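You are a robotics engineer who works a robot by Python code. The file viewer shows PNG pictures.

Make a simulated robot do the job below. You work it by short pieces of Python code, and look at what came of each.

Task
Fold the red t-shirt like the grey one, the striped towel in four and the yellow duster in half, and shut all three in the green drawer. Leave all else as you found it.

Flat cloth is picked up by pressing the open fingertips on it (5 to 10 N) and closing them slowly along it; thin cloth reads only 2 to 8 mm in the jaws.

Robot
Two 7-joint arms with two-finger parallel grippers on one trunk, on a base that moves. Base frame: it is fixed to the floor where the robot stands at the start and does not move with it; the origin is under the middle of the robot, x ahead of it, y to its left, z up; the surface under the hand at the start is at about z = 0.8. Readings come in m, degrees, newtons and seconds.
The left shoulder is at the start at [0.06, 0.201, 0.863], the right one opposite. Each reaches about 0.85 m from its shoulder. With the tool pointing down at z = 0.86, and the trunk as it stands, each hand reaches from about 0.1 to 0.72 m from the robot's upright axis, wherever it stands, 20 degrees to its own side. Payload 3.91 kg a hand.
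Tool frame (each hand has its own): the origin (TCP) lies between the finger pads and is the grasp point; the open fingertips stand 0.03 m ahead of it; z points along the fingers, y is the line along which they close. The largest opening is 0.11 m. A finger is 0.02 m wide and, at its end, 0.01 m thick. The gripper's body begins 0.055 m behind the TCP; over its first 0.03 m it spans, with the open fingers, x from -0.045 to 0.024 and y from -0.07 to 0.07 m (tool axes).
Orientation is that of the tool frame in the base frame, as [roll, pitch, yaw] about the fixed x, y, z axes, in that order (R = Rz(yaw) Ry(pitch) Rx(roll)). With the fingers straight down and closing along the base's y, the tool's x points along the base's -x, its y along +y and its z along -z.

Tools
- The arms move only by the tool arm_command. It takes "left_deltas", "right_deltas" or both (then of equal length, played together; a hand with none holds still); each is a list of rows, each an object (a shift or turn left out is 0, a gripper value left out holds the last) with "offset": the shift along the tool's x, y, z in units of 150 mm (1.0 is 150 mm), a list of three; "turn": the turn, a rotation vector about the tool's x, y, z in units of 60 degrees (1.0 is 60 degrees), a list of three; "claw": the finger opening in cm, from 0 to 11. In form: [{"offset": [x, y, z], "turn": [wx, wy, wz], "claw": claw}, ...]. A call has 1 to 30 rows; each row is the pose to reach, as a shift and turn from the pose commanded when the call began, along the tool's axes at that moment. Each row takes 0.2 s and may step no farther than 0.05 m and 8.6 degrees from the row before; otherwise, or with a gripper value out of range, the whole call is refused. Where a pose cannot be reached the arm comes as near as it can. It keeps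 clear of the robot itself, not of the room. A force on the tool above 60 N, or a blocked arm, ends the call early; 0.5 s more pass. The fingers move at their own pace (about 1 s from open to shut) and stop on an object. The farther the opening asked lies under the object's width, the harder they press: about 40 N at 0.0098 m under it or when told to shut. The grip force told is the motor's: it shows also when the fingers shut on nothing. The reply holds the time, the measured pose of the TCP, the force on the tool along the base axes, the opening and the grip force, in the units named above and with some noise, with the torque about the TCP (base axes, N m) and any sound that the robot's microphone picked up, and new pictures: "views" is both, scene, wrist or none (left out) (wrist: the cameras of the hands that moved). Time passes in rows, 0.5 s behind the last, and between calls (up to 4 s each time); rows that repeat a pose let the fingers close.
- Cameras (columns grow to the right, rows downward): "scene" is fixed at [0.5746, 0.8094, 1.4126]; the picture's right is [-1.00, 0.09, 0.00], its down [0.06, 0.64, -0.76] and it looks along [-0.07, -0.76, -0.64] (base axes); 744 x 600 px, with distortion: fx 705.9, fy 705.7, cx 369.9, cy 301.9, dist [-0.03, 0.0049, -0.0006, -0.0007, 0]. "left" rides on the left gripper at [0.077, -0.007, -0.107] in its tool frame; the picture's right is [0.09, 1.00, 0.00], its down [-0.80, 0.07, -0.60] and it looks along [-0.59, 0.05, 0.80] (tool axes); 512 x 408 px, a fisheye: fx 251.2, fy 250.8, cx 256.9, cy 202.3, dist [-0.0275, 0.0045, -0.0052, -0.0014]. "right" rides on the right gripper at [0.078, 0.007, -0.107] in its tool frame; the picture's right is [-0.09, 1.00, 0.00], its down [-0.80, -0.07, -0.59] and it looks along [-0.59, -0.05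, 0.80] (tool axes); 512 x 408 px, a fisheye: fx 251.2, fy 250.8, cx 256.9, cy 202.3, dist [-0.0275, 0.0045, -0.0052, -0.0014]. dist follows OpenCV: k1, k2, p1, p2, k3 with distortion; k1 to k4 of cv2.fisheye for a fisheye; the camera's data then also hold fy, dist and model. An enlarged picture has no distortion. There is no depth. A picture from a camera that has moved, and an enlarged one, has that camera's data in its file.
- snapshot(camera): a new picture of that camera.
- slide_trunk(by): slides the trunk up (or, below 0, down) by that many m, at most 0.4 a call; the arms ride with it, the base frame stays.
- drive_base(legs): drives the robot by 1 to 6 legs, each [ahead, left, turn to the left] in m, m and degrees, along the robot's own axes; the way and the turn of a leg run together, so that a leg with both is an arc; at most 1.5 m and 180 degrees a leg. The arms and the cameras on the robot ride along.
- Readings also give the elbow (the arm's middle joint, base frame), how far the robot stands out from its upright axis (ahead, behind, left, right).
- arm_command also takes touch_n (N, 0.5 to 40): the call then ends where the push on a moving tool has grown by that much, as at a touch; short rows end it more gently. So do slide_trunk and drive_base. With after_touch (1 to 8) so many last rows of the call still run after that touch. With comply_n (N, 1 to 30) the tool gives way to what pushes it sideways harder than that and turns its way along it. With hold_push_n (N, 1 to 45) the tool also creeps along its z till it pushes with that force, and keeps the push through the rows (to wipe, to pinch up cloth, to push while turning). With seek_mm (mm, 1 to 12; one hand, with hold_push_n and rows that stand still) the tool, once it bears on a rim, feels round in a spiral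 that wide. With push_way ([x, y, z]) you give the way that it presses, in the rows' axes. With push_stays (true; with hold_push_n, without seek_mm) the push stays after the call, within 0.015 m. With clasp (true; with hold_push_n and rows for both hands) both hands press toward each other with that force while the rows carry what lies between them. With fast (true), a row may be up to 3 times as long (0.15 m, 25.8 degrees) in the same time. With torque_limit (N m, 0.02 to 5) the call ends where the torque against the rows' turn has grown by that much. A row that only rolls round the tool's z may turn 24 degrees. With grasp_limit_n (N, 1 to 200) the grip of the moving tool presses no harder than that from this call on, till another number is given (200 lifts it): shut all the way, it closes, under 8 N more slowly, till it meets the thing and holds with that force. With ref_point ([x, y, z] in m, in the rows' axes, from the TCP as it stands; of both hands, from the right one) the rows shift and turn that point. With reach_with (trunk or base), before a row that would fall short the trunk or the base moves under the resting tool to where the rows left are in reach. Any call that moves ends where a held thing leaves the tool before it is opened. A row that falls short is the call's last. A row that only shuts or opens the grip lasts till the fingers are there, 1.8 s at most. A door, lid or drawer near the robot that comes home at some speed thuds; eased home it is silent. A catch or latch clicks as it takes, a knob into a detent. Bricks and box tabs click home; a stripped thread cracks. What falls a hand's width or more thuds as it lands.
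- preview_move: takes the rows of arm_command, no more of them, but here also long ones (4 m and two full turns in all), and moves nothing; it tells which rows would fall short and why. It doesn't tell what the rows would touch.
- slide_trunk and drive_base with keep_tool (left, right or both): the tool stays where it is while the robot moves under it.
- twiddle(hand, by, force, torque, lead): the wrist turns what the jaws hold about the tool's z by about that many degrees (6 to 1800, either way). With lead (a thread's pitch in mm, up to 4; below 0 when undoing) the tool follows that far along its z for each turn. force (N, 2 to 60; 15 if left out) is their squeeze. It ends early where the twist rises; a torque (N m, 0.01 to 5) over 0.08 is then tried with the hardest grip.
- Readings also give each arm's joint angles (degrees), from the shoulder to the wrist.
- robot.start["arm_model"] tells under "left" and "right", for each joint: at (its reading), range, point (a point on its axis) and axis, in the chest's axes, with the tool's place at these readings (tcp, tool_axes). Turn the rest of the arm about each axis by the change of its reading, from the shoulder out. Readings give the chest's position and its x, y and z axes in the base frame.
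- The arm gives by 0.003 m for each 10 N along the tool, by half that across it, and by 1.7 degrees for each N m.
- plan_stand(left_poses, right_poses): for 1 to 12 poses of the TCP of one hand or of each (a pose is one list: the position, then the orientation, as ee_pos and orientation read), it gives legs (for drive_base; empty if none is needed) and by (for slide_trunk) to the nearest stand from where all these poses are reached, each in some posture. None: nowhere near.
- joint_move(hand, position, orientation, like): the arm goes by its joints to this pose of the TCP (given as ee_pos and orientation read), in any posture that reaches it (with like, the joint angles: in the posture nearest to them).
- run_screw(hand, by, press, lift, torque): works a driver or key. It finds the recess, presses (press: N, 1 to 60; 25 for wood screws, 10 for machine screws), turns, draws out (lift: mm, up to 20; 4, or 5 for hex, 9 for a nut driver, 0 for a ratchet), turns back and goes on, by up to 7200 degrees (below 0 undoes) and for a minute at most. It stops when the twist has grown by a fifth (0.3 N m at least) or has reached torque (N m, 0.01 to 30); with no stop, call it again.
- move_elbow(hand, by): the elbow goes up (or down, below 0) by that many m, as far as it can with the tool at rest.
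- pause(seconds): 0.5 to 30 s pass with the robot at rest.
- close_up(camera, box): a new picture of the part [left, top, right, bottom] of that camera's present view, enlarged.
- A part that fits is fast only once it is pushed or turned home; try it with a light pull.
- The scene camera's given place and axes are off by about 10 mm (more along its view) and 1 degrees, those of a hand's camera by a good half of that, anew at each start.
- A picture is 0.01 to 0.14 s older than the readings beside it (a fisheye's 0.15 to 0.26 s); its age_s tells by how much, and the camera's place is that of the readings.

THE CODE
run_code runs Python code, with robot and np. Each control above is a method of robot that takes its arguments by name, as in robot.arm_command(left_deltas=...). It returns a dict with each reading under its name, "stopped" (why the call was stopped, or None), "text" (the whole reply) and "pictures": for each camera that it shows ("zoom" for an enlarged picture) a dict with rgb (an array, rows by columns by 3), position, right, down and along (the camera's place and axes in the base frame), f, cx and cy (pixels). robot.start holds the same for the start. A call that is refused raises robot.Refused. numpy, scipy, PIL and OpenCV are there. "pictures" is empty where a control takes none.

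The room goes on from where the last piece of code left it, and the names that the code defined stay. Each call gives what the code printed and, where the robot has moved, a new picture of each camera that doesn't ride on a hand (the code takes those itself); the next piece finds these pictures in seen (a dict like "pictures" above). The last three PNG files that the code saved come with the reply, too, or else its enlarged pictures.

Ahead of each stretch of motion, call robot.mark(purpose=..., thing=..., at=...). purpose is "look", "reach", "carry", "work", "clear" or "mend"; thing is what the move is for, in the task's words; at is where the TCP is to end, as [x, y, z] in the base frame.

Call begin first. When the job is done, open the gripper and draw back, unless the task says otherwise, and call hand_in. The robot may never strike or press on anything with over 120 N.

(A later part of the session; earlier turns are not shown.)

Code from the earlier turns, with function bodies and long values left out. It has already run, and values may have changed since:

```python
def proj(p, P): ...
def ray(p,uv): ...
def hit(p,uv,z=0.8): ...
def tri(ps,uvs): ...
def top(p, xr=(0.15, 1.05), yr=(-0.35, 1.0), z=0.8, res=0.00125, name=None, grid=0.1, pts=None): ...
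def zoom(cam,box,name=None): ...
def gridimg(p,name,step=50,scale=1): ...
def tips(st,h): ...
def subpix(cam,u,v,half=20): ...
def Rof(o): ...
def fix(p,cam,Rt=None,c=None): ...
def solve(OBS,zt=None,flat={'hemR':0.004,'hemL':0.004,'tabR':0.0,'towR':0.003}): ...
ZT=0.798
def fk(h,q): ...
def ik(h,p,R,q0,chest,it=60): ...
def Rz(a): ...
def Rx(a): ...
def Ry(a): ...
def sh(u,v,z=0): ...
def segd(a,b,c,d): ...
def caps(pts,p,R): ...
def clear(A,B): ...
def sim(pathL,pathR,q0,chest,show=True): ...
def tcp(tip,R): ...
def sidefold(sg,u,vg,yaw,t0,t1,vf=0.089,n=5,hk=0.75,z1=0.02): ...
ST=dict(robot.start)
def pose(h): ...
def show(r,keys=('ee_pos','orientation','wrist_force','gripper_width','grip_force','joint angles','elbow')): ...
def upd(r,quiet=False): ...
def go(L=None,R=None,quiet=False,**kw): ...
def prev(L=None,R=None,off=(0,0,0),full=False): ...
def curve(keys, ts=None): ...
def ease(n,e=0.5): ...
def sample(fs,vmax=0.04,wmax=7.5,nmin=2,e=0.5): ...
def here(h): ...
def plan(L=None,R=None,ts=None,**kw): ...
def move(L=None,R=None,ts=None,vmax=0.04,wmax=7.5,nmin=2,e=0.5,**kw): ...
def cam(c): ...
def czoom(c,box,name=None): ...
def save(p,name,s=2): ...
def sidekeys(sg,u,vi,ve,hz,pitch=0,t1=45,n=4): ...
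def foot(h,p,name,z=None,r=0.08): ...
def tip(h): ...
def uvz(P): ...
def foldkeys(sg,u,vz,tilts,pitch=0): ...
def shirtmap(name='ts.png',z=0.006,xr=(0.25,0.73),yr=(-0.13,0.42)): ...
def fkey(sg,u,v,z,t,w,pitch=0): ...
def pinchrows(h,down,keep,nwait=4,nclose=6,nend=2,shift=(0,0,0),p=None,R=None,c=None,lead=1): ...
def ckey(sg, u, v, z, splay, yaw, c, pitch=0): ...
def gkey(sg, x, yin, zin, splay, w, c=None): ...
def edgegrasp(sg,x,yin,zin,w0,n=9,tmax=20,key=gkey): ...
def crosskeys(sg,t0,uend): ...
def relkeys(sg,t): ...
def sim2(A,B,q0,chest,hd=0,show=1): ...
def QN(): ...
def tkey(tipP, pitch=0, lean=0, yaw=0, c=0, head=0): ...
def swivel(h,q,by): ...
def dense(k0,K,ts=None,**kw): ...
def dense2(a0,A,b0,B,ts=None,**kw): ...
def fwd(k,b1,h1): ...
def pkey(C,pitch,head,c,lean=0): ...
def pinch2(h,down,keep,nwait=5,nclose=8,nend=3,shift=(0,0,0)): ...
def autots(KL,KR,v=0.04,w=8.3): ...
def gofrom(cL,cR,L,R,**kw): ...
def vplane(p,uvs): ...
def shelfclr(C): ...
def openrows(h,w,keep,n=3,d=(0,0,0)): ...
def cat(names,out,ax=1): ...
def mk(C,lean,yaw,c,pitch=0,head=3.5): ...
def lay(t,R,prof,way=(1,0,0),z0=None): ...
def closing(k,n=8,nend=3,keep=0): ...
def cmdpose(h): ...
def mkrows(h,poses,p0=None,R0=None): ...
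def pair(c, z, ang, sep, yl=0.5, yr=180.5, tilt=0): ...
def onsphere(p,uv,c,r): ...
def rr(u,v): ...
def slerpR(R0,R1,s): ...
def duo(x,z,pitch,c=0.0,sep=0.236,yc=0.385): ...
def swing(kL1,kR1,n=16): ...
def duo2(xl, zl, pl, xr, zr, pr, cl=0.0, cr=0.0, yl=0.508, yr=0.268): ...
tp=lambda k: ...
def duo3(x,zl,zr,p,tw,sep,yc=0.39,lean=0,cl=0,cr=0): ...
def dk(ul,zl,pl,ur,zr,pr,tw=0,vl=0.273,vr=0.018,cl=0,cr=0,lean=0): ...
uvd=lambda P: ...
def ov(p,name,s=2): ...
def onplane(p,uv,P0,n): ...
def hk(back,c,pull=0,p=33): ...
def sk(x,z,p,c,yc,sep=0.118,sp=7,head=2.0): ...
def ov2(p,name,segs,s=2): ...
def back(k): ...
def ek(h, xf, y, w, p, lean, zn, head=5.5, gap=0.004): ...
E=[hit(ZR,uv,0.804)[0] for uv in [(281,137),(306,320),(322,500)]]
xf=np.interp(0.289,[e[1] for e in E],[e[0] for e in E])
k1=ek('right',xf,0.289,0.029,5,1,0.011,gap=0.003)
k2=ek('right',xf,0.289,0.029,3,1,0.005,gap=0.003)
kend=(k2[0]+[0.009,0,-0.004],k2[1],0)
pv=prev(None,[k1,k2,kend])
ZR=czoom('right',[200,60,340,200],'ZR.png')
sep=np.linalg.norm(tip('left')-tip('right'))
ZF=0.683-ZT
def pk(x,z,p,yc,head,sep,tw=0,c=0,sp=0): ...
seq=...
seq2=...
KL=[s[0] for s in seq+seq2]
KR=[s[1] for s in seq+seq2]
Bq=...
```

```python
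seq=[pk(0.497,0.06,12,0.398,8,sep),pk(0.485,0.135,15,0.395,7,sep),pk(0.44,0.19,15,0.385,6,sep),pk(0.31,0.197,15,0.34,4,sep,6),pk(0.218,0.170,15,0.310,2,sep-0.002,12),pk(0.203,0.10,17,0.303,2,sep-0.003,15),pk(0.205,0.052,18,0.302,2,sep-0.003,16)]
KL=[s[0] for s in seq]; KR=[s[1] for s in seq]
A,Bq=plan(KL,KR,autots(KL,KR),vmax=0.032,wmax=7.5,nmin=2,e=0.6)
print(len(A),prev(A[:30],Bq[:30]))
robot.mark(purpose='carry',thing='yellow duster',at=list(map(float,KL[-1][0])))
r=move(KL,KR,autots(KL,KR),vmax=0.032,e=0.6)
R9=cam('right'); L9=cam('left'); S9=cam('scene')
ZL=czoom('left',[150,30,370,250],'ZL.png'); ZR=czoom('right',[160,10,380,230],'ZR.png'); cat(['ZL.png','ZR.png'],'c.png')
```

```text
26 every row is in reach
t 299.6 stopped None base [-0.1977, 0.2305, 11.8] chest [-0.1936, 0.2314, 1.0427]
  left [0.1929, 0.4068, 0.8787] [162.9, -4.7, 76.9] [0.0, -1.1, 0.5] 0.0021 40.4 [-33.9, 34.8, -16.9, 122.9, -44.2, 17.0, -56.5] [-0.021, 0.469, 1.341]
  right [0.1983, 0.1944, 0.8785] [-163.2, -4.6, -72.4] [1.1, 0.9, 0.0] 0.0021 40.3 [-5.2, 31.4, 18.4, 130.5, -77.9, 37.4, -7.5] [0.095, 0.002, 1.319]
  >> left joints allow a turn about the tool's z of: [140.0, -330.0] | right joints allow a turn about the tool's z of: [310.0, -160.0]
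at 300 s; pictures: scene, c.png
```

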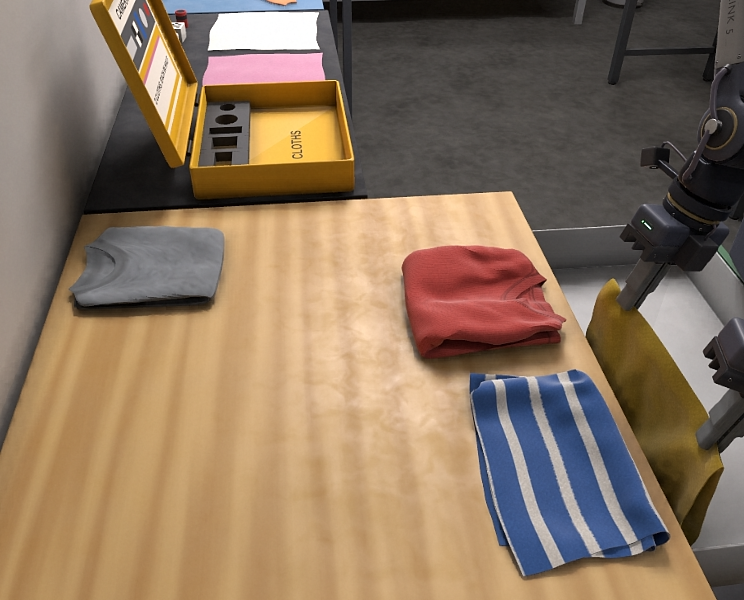

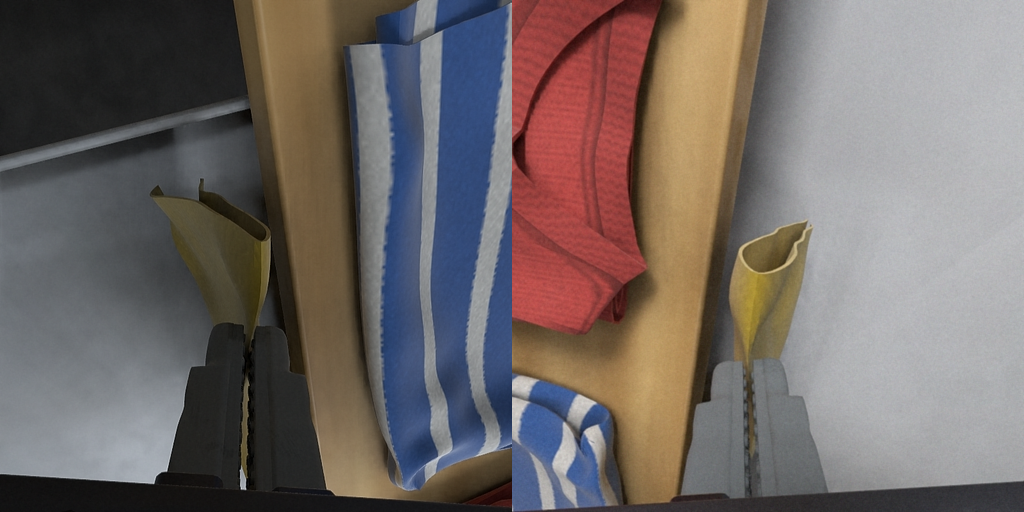

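```python
for z in (0.70,0.71,0.72):
    print(z,[np.round(hit(ZL,uv,z)[0],3) for uv in [(157,186),(202,179),(175,235)]],[np.round(hit(ZR,uv,z)[0],3) for uv in [(807-512,221),(811-512,226)]])
print(tip('left'),tip('right'))
Z5=czoom('left',[195,80,295,180],'Z5.png'); Z6=czoom('scene',[644,420,744,560],'Z6.png')
```

```text
0.7 [array([0.201, 0.443, 0.7  ]), array([0.227, 0.441, 0.7  ]), array([0.204, 0.415, 0.7  ])] [array([0.225, 0.155, 0.7  ]), array([0.222, 0.156, 0.7  ])]
0.71 [array([0.2  , 0.444, 0.71 ]), array([0.225, 0.443, 0.71 ]), array([0.203, 0.418, 0.71 ])] [array([0.224, 0.154, 0.71 ]), array([0.221, 0.156, 0.71 ])]
0.72 [array([0.199, 0.445, 0.72 ]), array([0.223, 0.444, 0.72 ]), array([0.202, 0.42 , 0.72 ])] [array([0.222, 0.153, 0.72 ]), array([0.22 , 0.155, 0.72 ])]
[0.20202416 0.40708901 0.85012263] [0.20726151 0.19482637 0.84987292]
at 300 s; pictures: Z5.png, Z6.png
```

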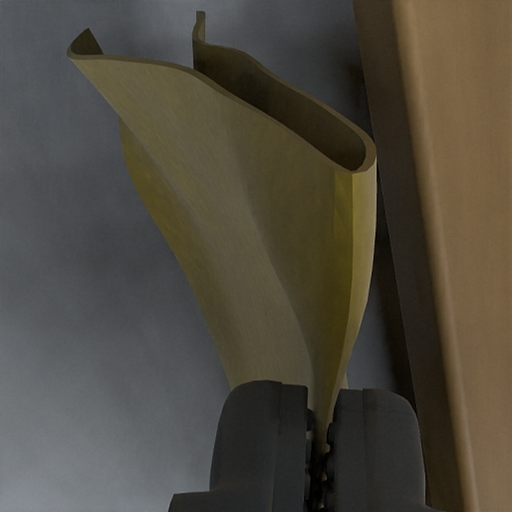

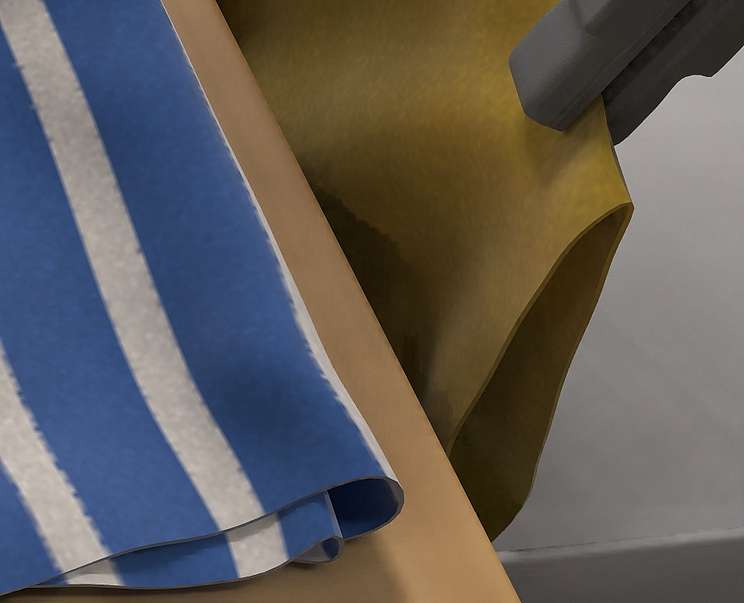

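```python
prof=[(0.209,0.153,18,16),(0.206,0.141,18,16),(0.193,0.132,18,16),(0.175,0.124,17,15),(0.155,0.113,15,12),(0.134,0.097,13,9),(0.114,0.076,11,6),(0.098,0.053,9,3),(0.086,0.032,7,1),(0.079,0.017,6,0),(0.077,0.009,6,0)]
seq=[pk(x,ZF+z,p,0.302,2,sep-0.003*tw/16,tw) for x,z,p,tw in prof]
A=[s[0] for s in seq]; Bq=[s[1] for s in seq]
pv=prev(A,Bq); print(pv)
if 'every row' in pv:
    robot.mark(purpose='carry',thing='yellow duster',at=list(map(float,A[-1][0])))
    r=go(A,Bq)
    R9=cam('right'); L9=cam('left'); S9=cam('scene')
    save(L9,'L9.png',1); save(R9,'R9.png',1); cat(['L9.png','R9.png'],'c.png')
    Z6=czoom('scene',[560,290,744,560],'Z6.png')
```

```text
every row is in reach
t 302.7 stopped None base [-0.1978, 0.2305, 11.8] chest [-0.1938, 0.2312, 1.0429]
  left [0.0711, 0.4092, 0.7213] [173.8, -0.1, 91.6] [0.6, -1.0, 1.1] 0.0021 39.9 [-43.0, 70.1, -32.5, 133.6, -34.4, -19.4, -39.5] [0.083, 0.329, 1.225]
  right [0.0786, 0.1949, 0.7237] [-173.4, 0.1, -88.1] [0.9, 0.2, 13.1] 0.0021 39.9 [-3.3, 67.4, 15.3, 137.2, -122.6, 44.2, 58.5] [0.216, 0.085, 1.171]
  >> left joints allow a turn about the tool's z of: [120.0, -70.0] | right joints allow a turn about the tool's z of: [10.0, -120.0]
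at 303 s; pictures: scene, c.png, Z6.png
```

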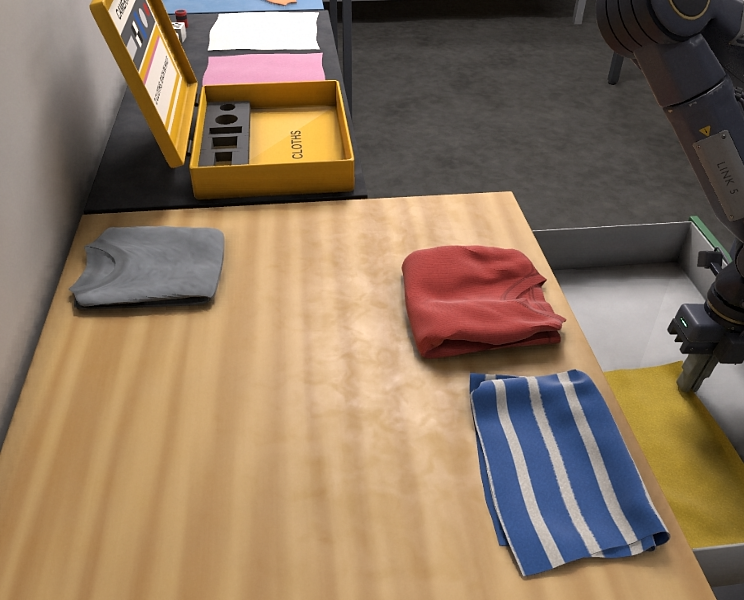

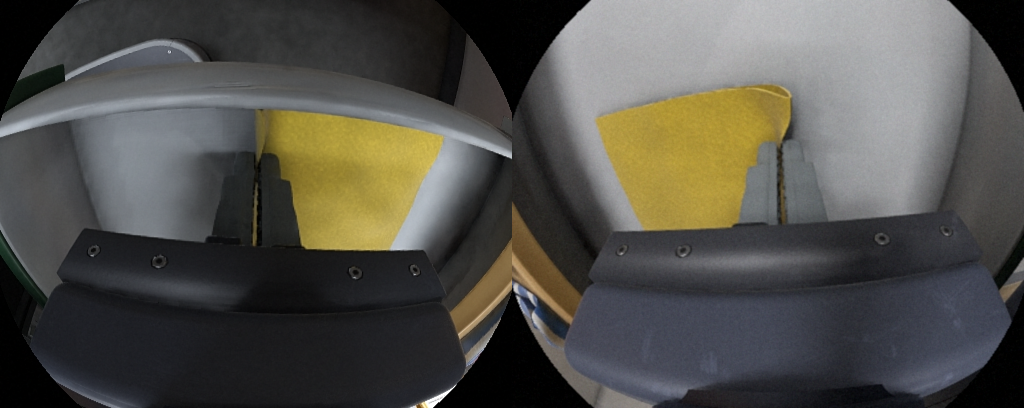

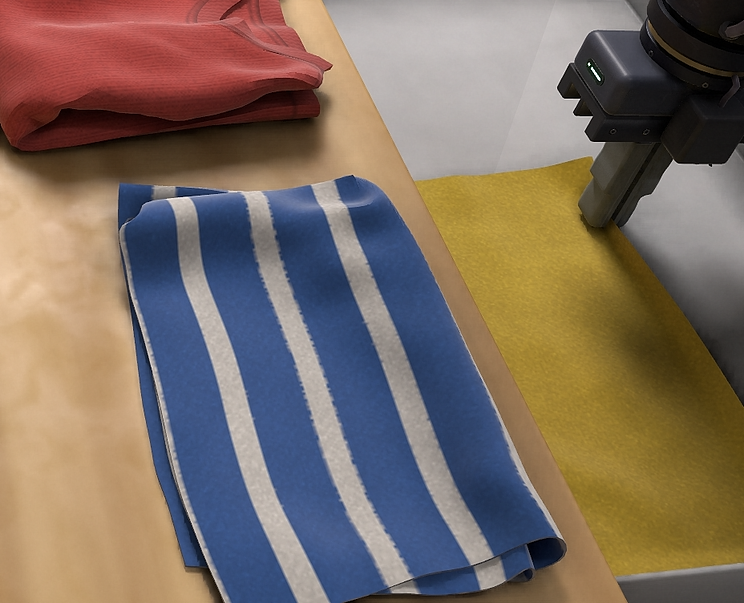

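```python
ZF=0.689-ZT
rel=[pk(0.077,ZF+0.007,6,0.302,2,sep,0,c=0.8),pk(0.076,ZF+0.009,6,0.302,2,sep,0,c=1.6),pk(0.075,ZF+0.012,6,0.302,2,sep,0,c=2.2),pk(0.074,ZF+0.024,6,0.302,2,sep,0,c=2.8)]
KL=[pk(0.09,ZF+0.09,6,0.31,2,sep-0.01,0,c=3.6)[0],pk(0.18,0.065,6,0.35,2,0.17,0,c=4.4)[0],pk(0.275,0.065,5,0.378,2,0.148,0,c=4.6)[0]]
KR=[pk(0.09,ZF+0.09,6,0.31,2,sep-0.01,0,c=3.6)[1],pk(0.18,0.065,6,0.35,2,0.17,0,c=4.4)[1],pk(0.275,0.065,5,0.378,2,0.148,0,c=4.6)[1]]
A,Bq=dense2(rel[-1][0],KL,rel[-1][1],KR,[0,0.25,0.65,1],vmax=0.035,wmax=7.5,nmin=2,e=0.5)
A=[k[0] for k in rel]+A; Bq=[k[1] for k in rel]+Bq
print([np.round(tp(b),3) for b in Bq])
o=sim2(A,Bq,QN(),ST['chest position'],11.8,5); pv=prev(A,Bq); print(pv)
if 'every row' in pv:
    robot.mark(purpose='clear',thing='yellow duster',at=list(map(float,A[5][0])))
    r=go(A[:6],Bq[:6],quiet=True) if False else None
    robot.mark(purpose='reach',thing='striped towel',at=list(map(float,A[-1][0])))
    r=go(A,Bq)
    R9=cam('right'); L9=cam('left'); S9=cam('scene')
    save(L9,'L9.png'); save(R9,'R9.png')
```

```text
[array([0.081, 0.195, 0.696]), array([0.08 , 0.195, 0.698]), array([0.079, 0.195, 0.701]), array([0.078, 0.195, 0.713]), array([0.078, 0.196, 0.725]), array([0.081, 0.199, 0.741]), array([0.086, 0.202, 0.758]), array([0.093, 0.208, 0.777]), array([0.104, 0.216, 0.798]), array([0.121, 0.228, 0.822]), array([0.144, 0.242, 0.845]), array([0.167, 0.257, 0.86 ]), array([0.189, 0.268, 0.863]), array([0.21 , 0.278, 0.863]), array([0.231, 0.287, 0.863]), array([0.249, 0.294, 0.863]), array([0.265, 0.3  , 0.863]), array([0.278, 0.304, 0.863])]
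L [-42  69 -32 134 -35 -19 -39] 0.0 [0.08 0.33 1.23] R [  -4   67   15  137 -121   43   57] 0.0 [0.21 0.08 1.18] clr 0.103 (1, 1) shelf 0.169
L [-43  57 -31 137 -39  -9 -39] 0.0 [0.05 0.37 1.28] R [  -8   57   18  140 -108   39   50] 0.0 [0.18 0.07 1.23] clr 0.105 (1, 1) shelf 0.168
L [-23  30  -8 127 -36  28 -52] 0.0 [-0.03  0.51  1.34] R [ -7  38  29 127 -62  45   5] 0.0 [0.12 0.02 1.3 ] clr 0.079 (1, 1) shelf 0.11
L [-14  38  -2 104 -29  42 -66] 0.0 [0.01 0.52 1.31] R [ -5  48  30 102 -55  56 -13] 0.0 [0.16 0.04 1.26] clr 0.05 (1, 1) shelf 0.096
L [-13  41  -1  97 -28  45 -68] 0.0 [0.03 0.52 1.3 ] R [ -5  51  30  95 -54  59 -18] 0.0 [0.17 0.05 1.25] clr 0.044 (1, 1) shelf 0.095
  worst arm-arm 0.044 shelf 0.095 ik 0.000
every row is in reach
t 307.2 stopped None base [-0.1978, 0.2305, 11.8] chest [-0.1931, 0.2319, 1.043]
  left [0.2689, 0.4532, 0.893] [174.6, 0.0, 92.1] [0.2, 0.1, 0.7] 0.0462 0.1 [-14.0, 40.7, -2.1, 97.3, -27.1, 44.0, -68.6] [0.022, 0.523, 1.302]
  right [0.2756, 0.3048, 0.8927] [-175.3, -0.4, -88.1] [0.3, -0.3, -0.4] 0.0466 0.0 [-3.8, 50.7, 31.0, 95.1, -54.5, 59.7, -17.1] [0.173, 0.046, 1.25]
  >> left joints allow a turn about the tool's z of: [120.0, -310.0] | right joints allow a turn about the tool's z of: [270.0, -160.0]
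at 307 s; pictures: scene, L9.png, R9.png
```

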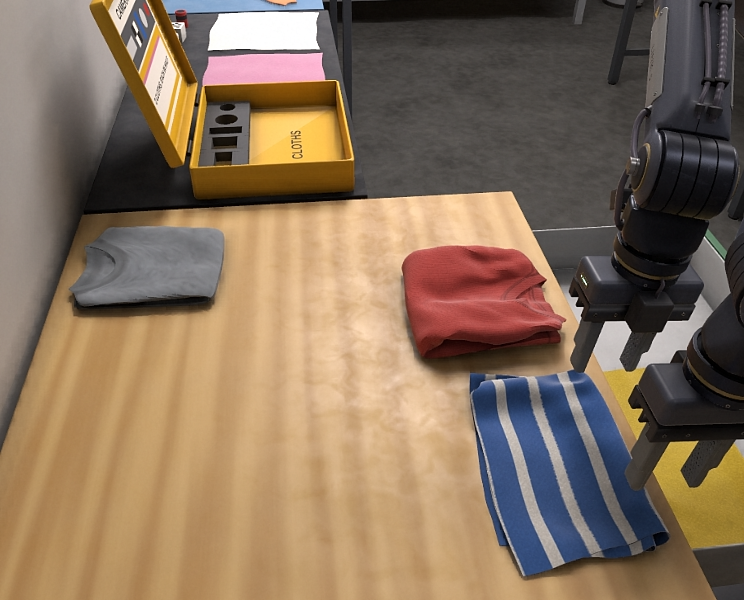

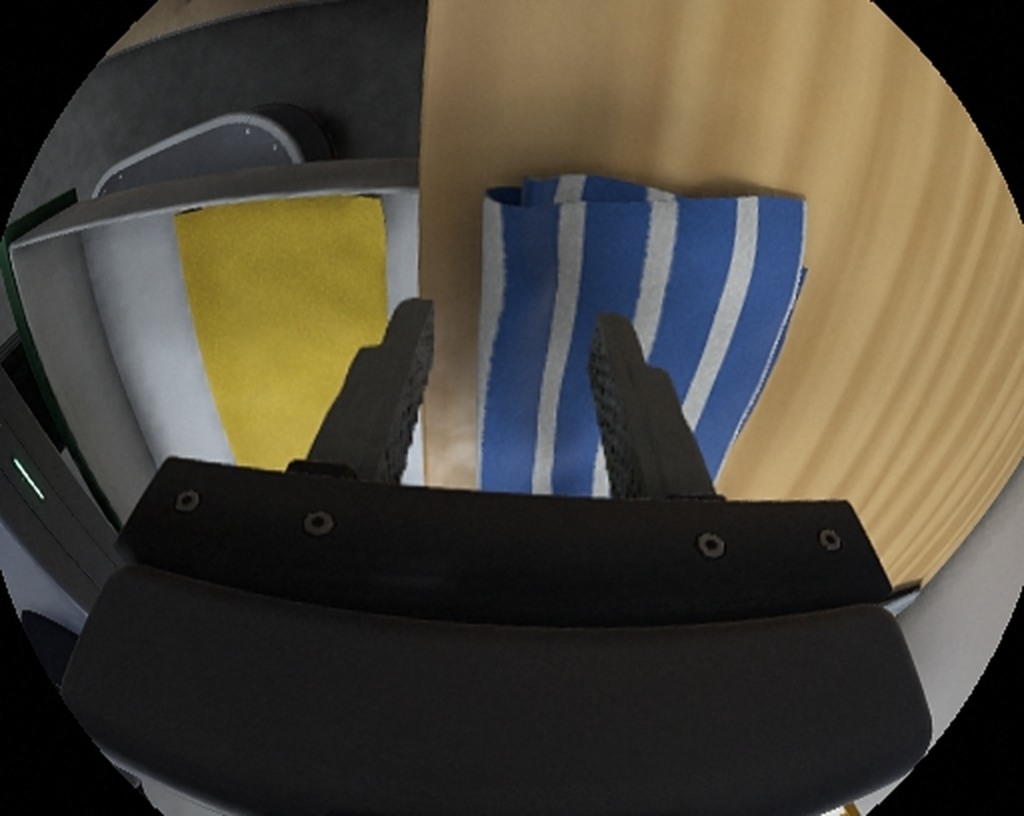

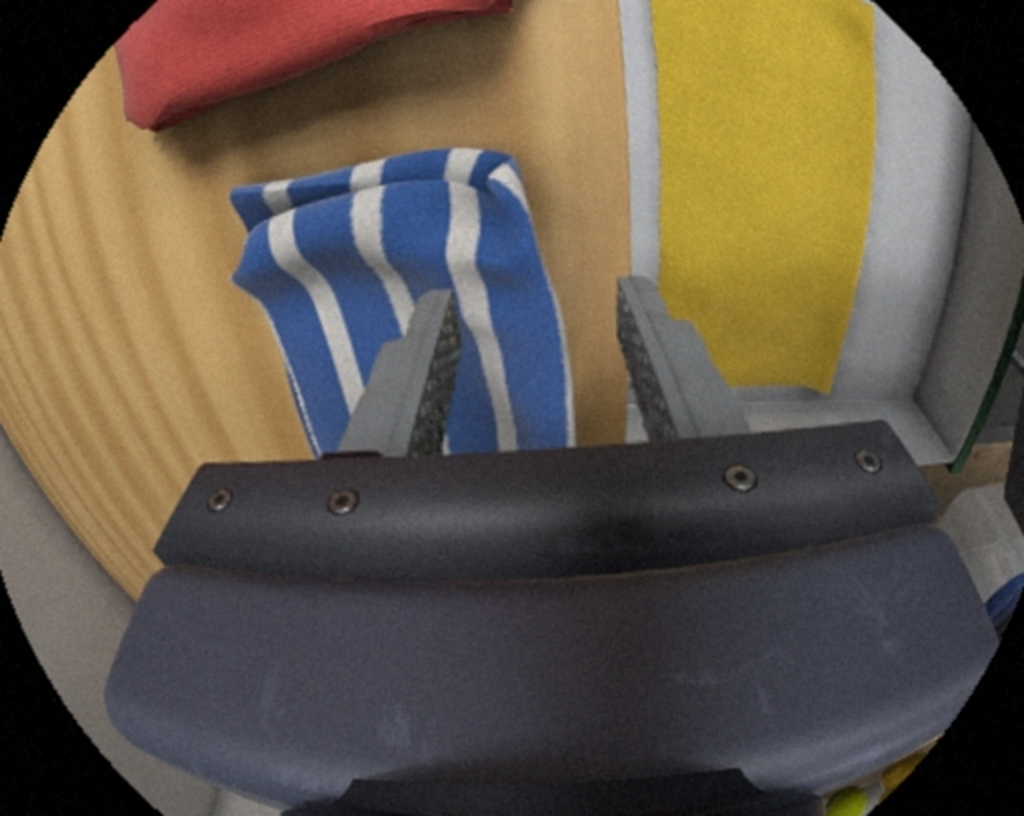

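```python
print('L outer',[np.round(hit(L9,uv,0.812)[0],4) for uv in [(242,98),(240,160),(239,240)]])
print('L inner',np.round(hit(L9,(261.5,93),0.808)[0],4), tri([L9,S9],[(242.5,97),(668,537)]),tri([L9,S9],[(262,92),(654,547)]))
print('R outer',[np.round(hit(R9,uv,0.81)[0],4) for uv in [(258,80),(266,108),(279,150),(286,200)]])
print('far',[np.round(hit(L9,uv,0.803)[0],4) for uv in [(402,100),(403,135)]],[np.round(hit(R9,uv,0.803)[0],4) for uv in [(116,95),(150,205)]])
print('duster',[np.round(hit(L9,uv,0.692)[0],4) for uv in [(88,107),(191,99),(194,140),(116,230)]],[np.round(hit(R9,uv,0.692)[0],4) for uv in [(327,5),(436,8),(414,195)]])
print('edge',hit(L9,(210,90),0.799),hit(R9,(315,100),0.799))
ZL=czoom('left',[225,70,345,160],'ZL.png'); ZR=czoom('right',[170,55,300,165],'ZR.png'); cat(['ZL.png','ZR.png'],'c.png')
```

```text
L outer [array([0.2619, 0.4821, 0.812 ]), array([0.2651, 0.4308, 0.812 ]), array([0.2711, 0.3401, 0.812 ])]
L inner [0.276  0.4865 0.808 ] (array([0.2621, 0.4833, 0.8139]), [0.0001, 0.0001]) (array([0.2761, 0.4877, 0.8069]), [0.0006, 0.0006])
R outer [array([0.2876, 0.2675, 0.81  ]), array([0.283 , 0.2898, 0.81  ]), array([0.2741, 0.3256, 0.81  ]), array([0.2685, 0.376 , 0.81  ])]
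far [array([0.4024, 0.504 , 0.803 ]), array([0.4167, 0.4708, 0.803 ])] [array([0.4168, 0.2636, 0.803 ]), array([0.4153, 0.3886, 0.803 ])]
duster [array([0.0599, 0.4458, 0.692 ]), array([0.2065, 0.4506, 0.692 ]), array([0.2113, 0.3956, 0.692 ]), array([0.0626, 0.2255, 0.692 ])] [array([0.2155, 0.1899, 0.692 ]), array([0.0663, 0.1601, 0.692 ]), array([0.0574, 0.4512, 0.692 ])]
edge [[0.2375 0.4842 0.799 ]] [[0.2447 0.2861 0.799 ]]
at 307 s; pictures: c.png
```

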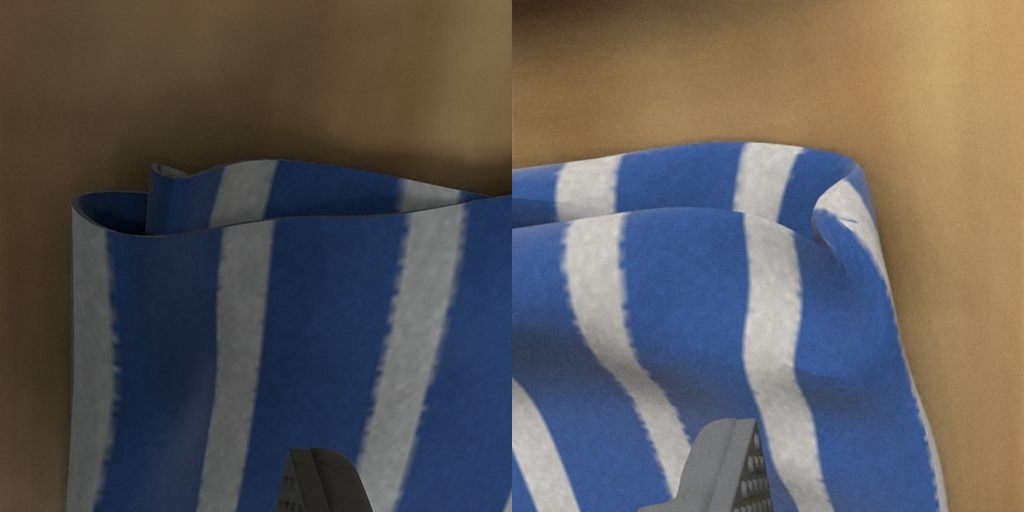

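```python
def fk_(h,F,w,p,c=None,head=4.0,lean=0):
    # F: far fingertip's inner edge
    R=tkey([0,0,0],p,lean,-90 if h=='left' else 90,0,head=head)[1]; u=R[:,1]*(1 if h=='left' else -1)
    return (tcp(np.array(F)-u*w/2,R),R,w*100 if c is None else c)
FL=np.array([0.3065,0.452,0.805]); FR=np.array([0.3185,0.307,0.805]); up=np.array([0,0,1.0])
A=[fk_('left',FL+up*d,0.046,5.5) for d in (0.048,0.033,0.02,0.011,0.006,0.004,0.004)]
Bq=[fk_('right',FR+up*d,0.046,5.5,head=7) for d in (0.048,0.033,0.02,0.011,0.006,0.004,0.004)]
print(prev(A,Bq))
robot.mark(purpose='reach',thing='striped towel',at=list(map(float,A[-1][0])))
r=go(A,Bq)
ZL=czoom('left',[180,70,350,230],'ZL.png'); ZR=czoom('right',[180,50,350,210],'ZR.png'); cat(['ZL.png','ZR.png'],'c.png')
```

```text
every row is in reach
t 308.6 stopped None base [-0.1978, 0.2305, 11.8] chest [-0.1929, 0.2318, 1.0433]
  left [0.281, 0.4507, 0.8361] [174.7, 0.0, 94.1] [0.4, -0.1, 0.8] 0.0462 0.0 [-13.2, 49.0, -4.0, 95.2, -28.5, 37.4, -65.3] [0.059, 0.514, 1.272]
  right [0.293, 0.3043, 0.8362] [-174.5, 0.3, -82.8] [0.6, 0.0, -0.4] 0.0466 0.2 [-1.5, 57.5, 28.6, 93.8, -61.3, 53.5, -20.4] [0.196, 0.053, 1.216]
  >> left joints allow a turn about the tool's z of: [130.0, -300.0] | right joints allow a turn about the tool's z of: [280.0, -150.0]
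at 309 s; pictures: scene, c.png
```

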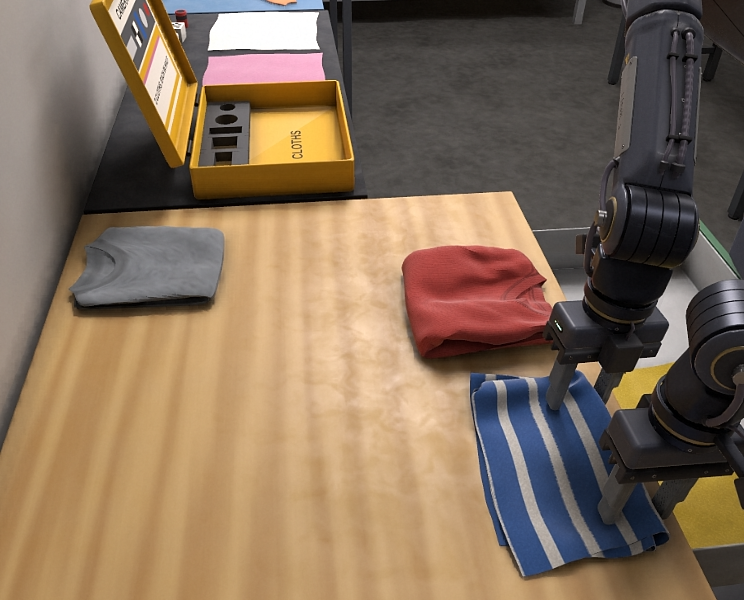

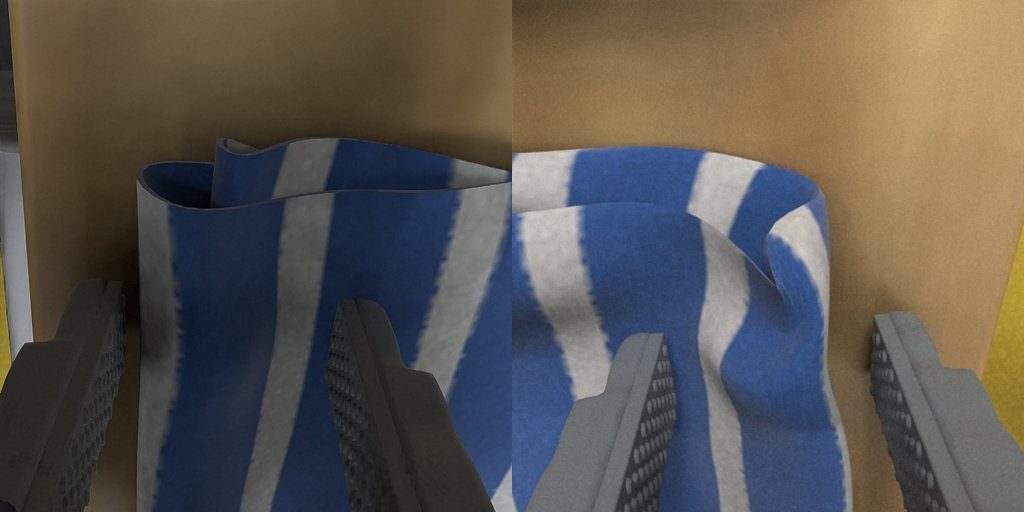

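```python
def sweep(h,F,w0,head,n=10):
    out=[fk_(h,F+up*0.002,w0,5.5,head=head)]+[fk_(h,F+up*0.0005,w0,5.5,head=head)]*4
    for i in range(1,n+1):
        w=w0*(1-i/n); wa=max(w,0.005); p=min(13,np.degrees(np.arcsin(min(1,0.0052/(wa+0.008)))))
        out.append(fk_(h,F+up*0.0005,wa,p,c=w*100,head=head))
    return out+[out[-1]]*3
A=sweep('left',FL,0.046,4); Bq=sweep('right',FR,0.046,7)
r=go(A,Bq,hold_push_n=6.5,grasp_limit_n=35)
ZL=czoom('left',[180,70,350,230],'ZL.png'); ZR=czoom('right',[180,50,350,210],'ZR.png'); cat(['ZL.png','ZR.png'],'c.png')
Z6=czoom('scene',[450,350,700,590],'Z6.png')
print(tip('left'),tip('right'))
```

```text
t 312.8 stopped None base [-0.1977, 0.2305, 11.8] chest [-0.1938, 0.2317, 1.0434]
  left [0.2992, 0.4512, 0.8391] [166.4, -0.1, 94.1] [2.4, 1.2, 10.0] 0.004 34.1 [-16.0, 48.5, -7.6, 97.5, -32.3, 27.8, -61.1] [0.056, 0.503, 1.278]
  right [0.3103, 0.3065, 0.8328] [-166.6, 0.0, -83.1] [-0.3, 0.6, 6.3] 0.0078 32.9 [-4.6, 56.8, 23.9, 95.6, -69.3, 47.7, -12.9] [0.19, 0.065, 1.225]
  >> left joints allow a turn about the tool's z of: [130.0, -310.0] | right joints allow a turn about the tool's z of: [280.0, -160.0]
[0.30623257 0.45175512 0.80994121] [0.31720208 0.30733524 0.80361672]
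at 313 s; pictures: scene, c.png, Z6.png
```

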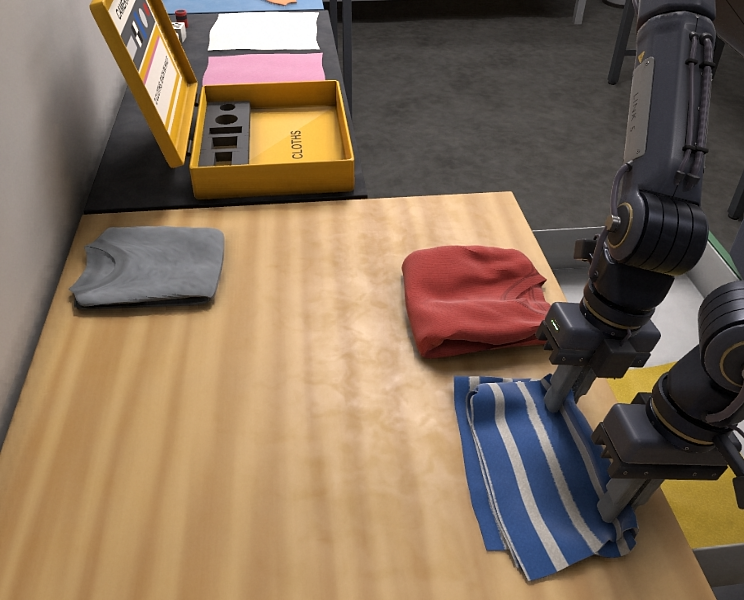

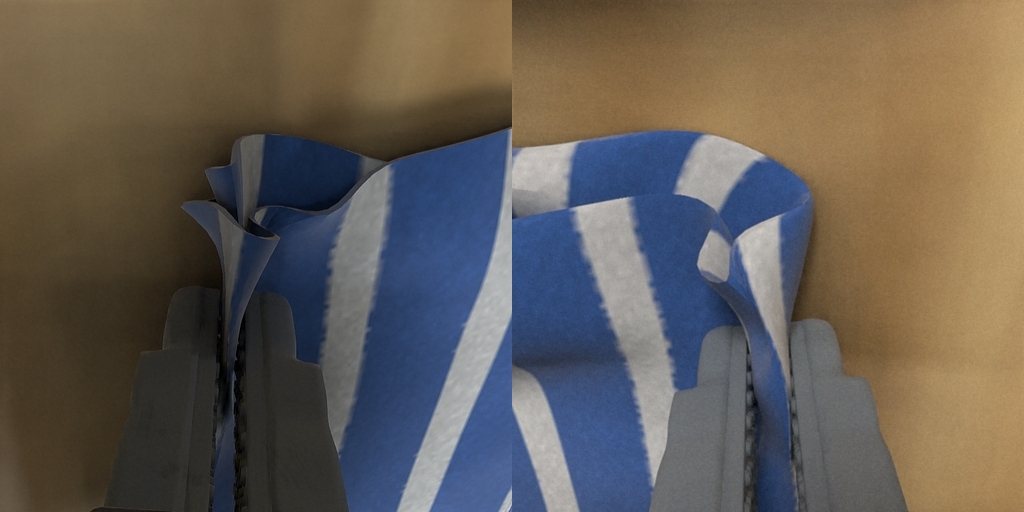

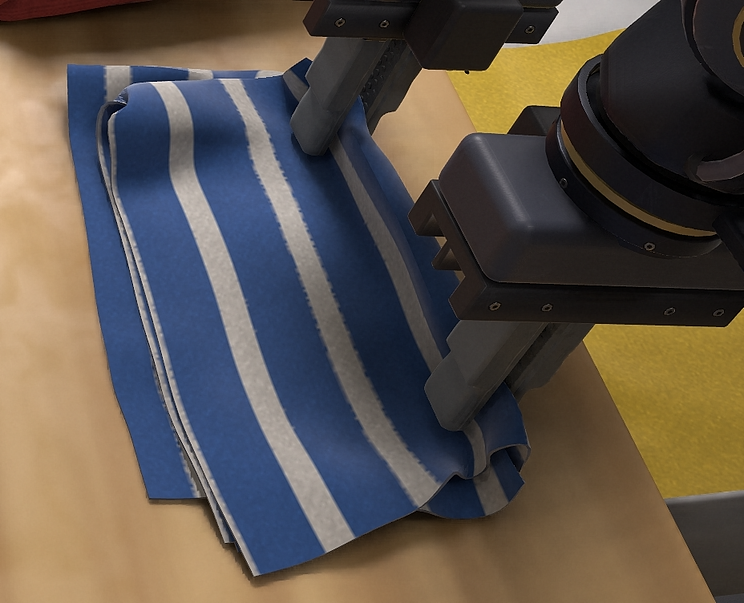

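```python
Z7=czoom('scene',[460,490,600,595],'Z7.png'); Z8=czoom('scene',[440,360,580,465],'Z8.png')
for nm,uv,z in [('L1',(255,575),0.808),('L2',(225,543),0.805),('L3',(197,497),0.803),('L4',(148,498),0.801),('R4',(68,66),0.801),('Rtop',(110,105),0.812)]:
    print(nm,np.round(hit(Z6,uv,z)[0],4))
```

```text
L1 [0.402  0.5117 0.808 ]
L2 [0.409  0.4972 0.805 ]
L3 [0.4146 0.4772 0.803 ]
L4 [0.4326 0.4751 0.801 ]
R4 [0.4247 0.2526 0.801 ]
Rtop [0.4125 0.2881 0.812 ]
at 313 s; pictures: Z7.png, Z8.png
```

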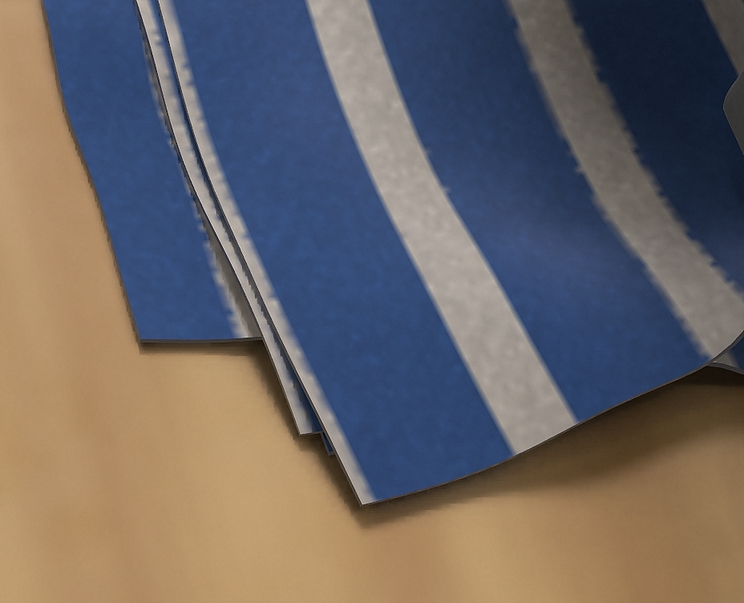

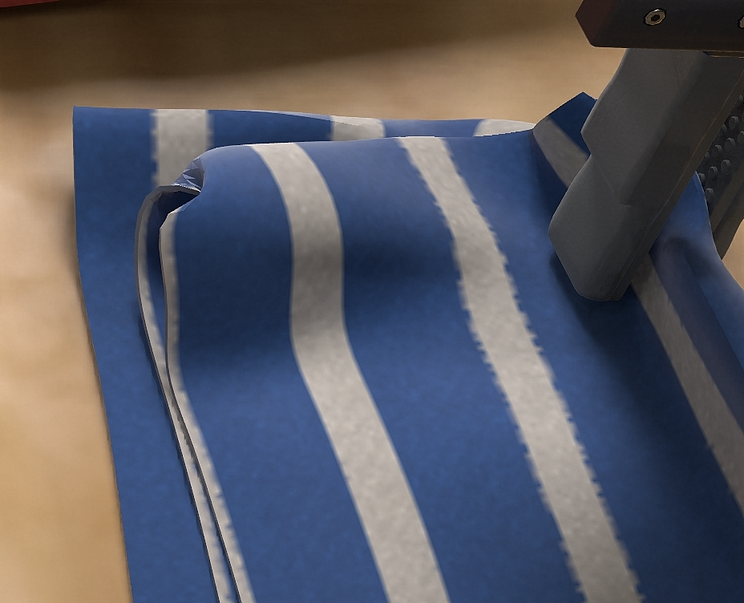

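```python
d_=tip('left')-tip('right'); sep=float(np.hypot(d_[0],d_[1])); print(sep,np.degrees(np.arctan2(-d_[0],d_[1])))
seq=[pk(0.318,0.06,13,0.379,4.3,sep),pk(0.312,0.125,13,0.375,4,sep),pk(0.275,0.168,14,0.35,3,sep),pk(0.215,0.155,15,0.315,2,sep,4),pk(0.198,0.095,16,0.303,2,sep,8),pk(0.200,ZF+0.158,17,0.302,2,sep,9)]
KL=[s[0] for s in seq]; KR=[s[1] for s in seq]
A,Bq=plan(KL,KR,autots(KL,KR),vmax=0.028,wmax=7.5,nmin=2,e=0.6)
end=[pk(0.13,ZF+0.085,12,0.302,2,sep),pk(0.08,ZF+0.018,6,0.302,2,sep),pk(0.05,ZF+0.018,3,0.302,2,sep)]
o=sim2(A+[e[0] for e in end],Bq+[e[1] for e in end],QN(),ST['chest position'],11.8,7)
pv=prev(A,Bq); print(len(A),pv); print(prev(A+[e[0] for e in end],Bq+[e[1] for e in end]))
if 'every row' in pv:
    robot.mark(purpose='carry',thing='striped towel',at=list(map(float,KL[-1][0])))
    r=go(A,Bq)
    R9=cam('right'); L9=cam('left'); S9=cam('scene')
    ZL=czoom('left',[150,30,370,250],'ZL.png'); ZR=czoom('right',[160,10,380,230],'ZR.png'); cat(['ZL.png','ZR.png'],'c.png')
    Z6=czoom('scene',[580,300,744,540],'Z6.png')
```

```text
0.14483587875062806 4.343600154527282
L [-15  48  -7  97 -32  29 -62] 0.0 [0.06 0.5  1.28] R [ -5  57  25  95 -68  49 -14] 0.0 [0.19 0.06 1.23] clr 0.043 (1, 1) shelf 0.115
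L [-18  34  -2  94 -27  47 -66] 0.0 [-0.01  0.52  1.33] R [ -5  43  33  93 -56  63 -21] 0.0 [0.14 0.03 1.28] clr 0.041 (1, 1) shelf 0.103
L [-30  26  -3 118 -37  36 -51] 0.0 [-0.06  0.5   1.36] R [ -2  28  35 122 -59  52 -11] 0.0 [ 0.08 -0.02  1.33] clr 0.041 (1, 1) shelf 0.12
L [-53  70 -34 133 -49 -17 -15] 0.0 [0.05 0.28 1.24] R [ -11   66   17  133 -111   41   54] 0.0 [0.2  0.11 1.19] clr 0.035 (1, 1) shelf 0.18
L [-54  70 -33 136 -49 -18 -15] 0.0 [0.05 0.28 1.24] R [ -11   68   19  135 -110   41   57] 0.0 [0.2  0.12 1.19] clr 0.034 (1, 1) shelf 0.18
  worst arm-arm 0.034 shelf 0.103 ik 0.000
20 every row is in reach
right hand would fall short: row 23 (row 23: the arm would meet the robot's body; short by 0.013 m and 1.0 degrees; the last pose is in reach with the trunk moved by 0.05 m; with reach_with the robot looks for a place from which the rows are in reach)
t 317.3 stopped None base [-0.1978, 0.2305, 11.8] chest [-0.1934, 0.2313, 1.0425]
  left [0.1863, 0.3734, 0.8768] [163.9, -2.6, 83.2] [0.1, -1.5, 0.5] 0.0034 32.0 [-34.1, 36.4, -10.3, 122.2, -49.4, 21.3, -39.7] [-0.014, 0.464, 1.337]
  right [0.1938, 0.2285, 0.876] [-163.9, -2.6, -79.6] [0.6, 1.7, -0.4] 0.0034 39.7 [-4.3, 37.2, 26.2, 126.7, -77.0, 44.3, 3.0] [0.121, 0.014, 1.301]
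  >> left joints allow a turn about the tool's z of: [150.0, -320.0] | right joints allow a turn about the tool's z of: [300.0, -170.0]
at 319 s; pictures: scene, c.png, Z6.png
```

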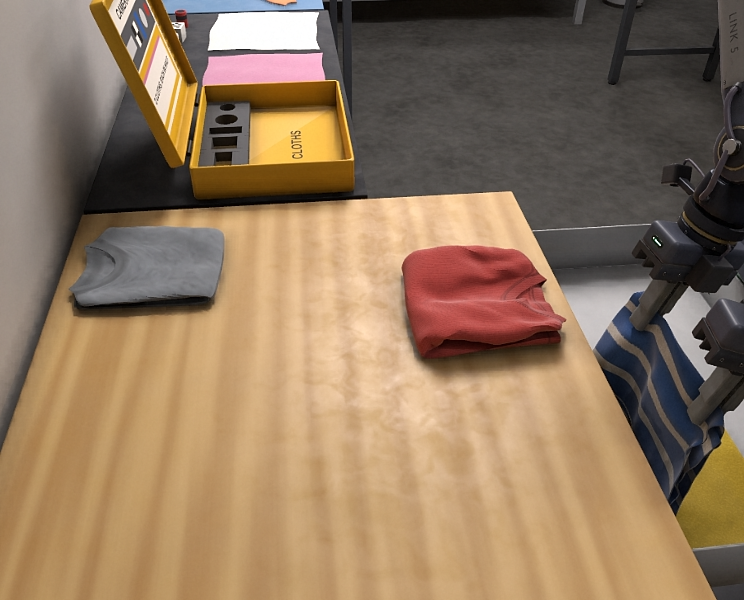

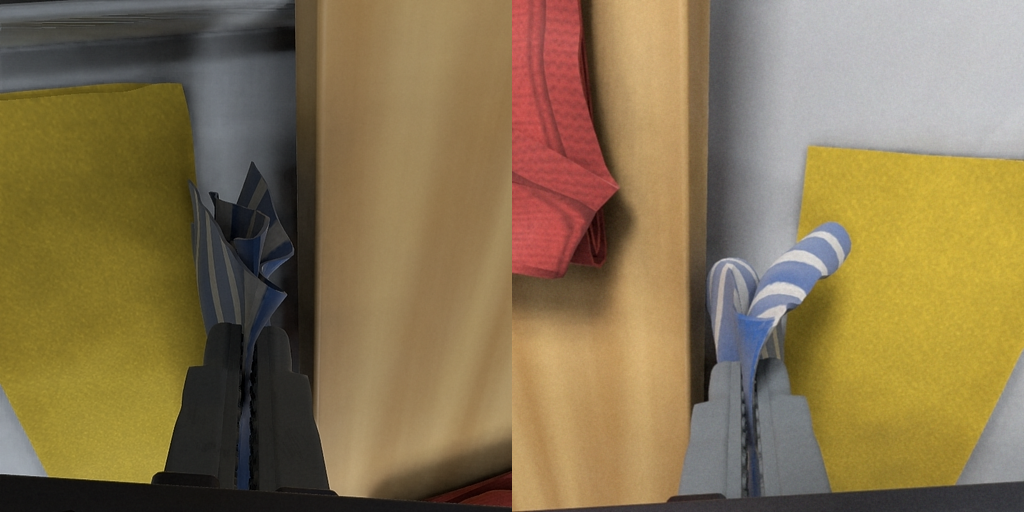

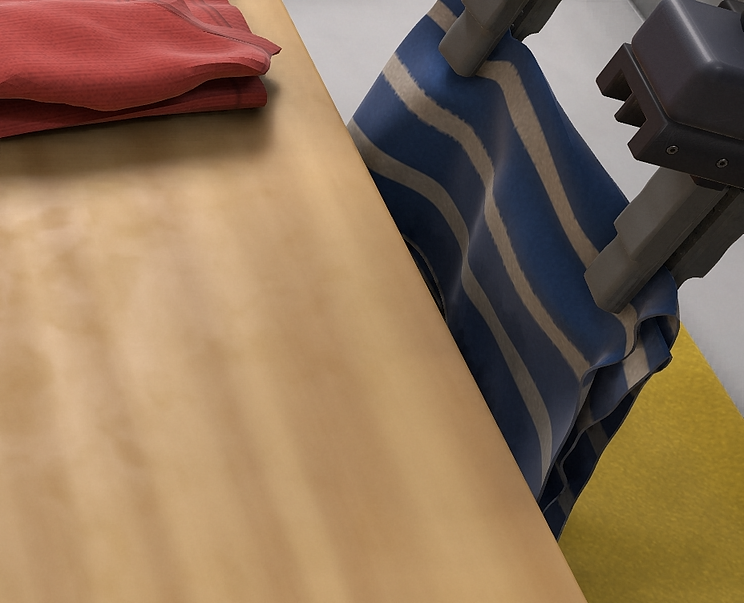

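```python
ZD=ZF+0.004
prof=[(0.208,0.148,17,10),(0.215,0.139,18,12),(0.206,0.130,18,12),(0.186,0.123,18,12),(0.164,0.114,17,10),(0.142,0.101,15,8),(0.121,0.083,13,5),(0.103,0.061,11,3),(0.089,0.040,9,1),(0.081,0.025,7,0),(0.078,0.018,6,0)]
seq=[pk(x,ZD+z,p,0.302,2,sep,tw) for x,z,p,tw in prof]
A=[s[0] for s in seq]; Bq=[s[1] for s in seq]
pv=prev(A,Bq); print(pv)
if 'every row' in pv:
    robot.mark(purpose='carry',thing='striped towel',at=list(map(float,A[-1][0])))
    r=go(A,Bq)
    R9=cam('right'); L9=cam('left'); S9=cam('scene')
    save(L9,'L9.png'); save(R9,'R9.png')
    Z6=czoom('scene',[560,290,744,560],'Z6.png')
```

```text
every row is in reach
t 321.7 stopped None base [-0.1978, 0.2305, 11.8] chest [-0.1936, 0.2312, 1.0426]
  left [0.0729, 0.3744, 0.7408] [173.8, 0.2, 91.9] [0.6, -0.8, 0.6] 0.0034 31.6 [-52.7, 68.1, -32.8, 133.7, -46.5, -16.0, -19.3] [0.047, 0.294, 1.247]
  right [0.0788, 0.2297, 0.7405] [-173.8, -0.2, -87.6] [0.5, 0.5, -0.2] 0.0034 39.8 [-8.2, 65.7, 20.1, 134.0, -110.2, 43.7, 52.4] [0.205, 0.105, 1.188]
  >> left joints allow a turn about the tool's z of: [130.0, -60.0] | right joints allow a turn about the tool's z of: [20.0, -130.0]
at 322 s; pictures: scene, L9.png, R9.png, Z6.png
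```

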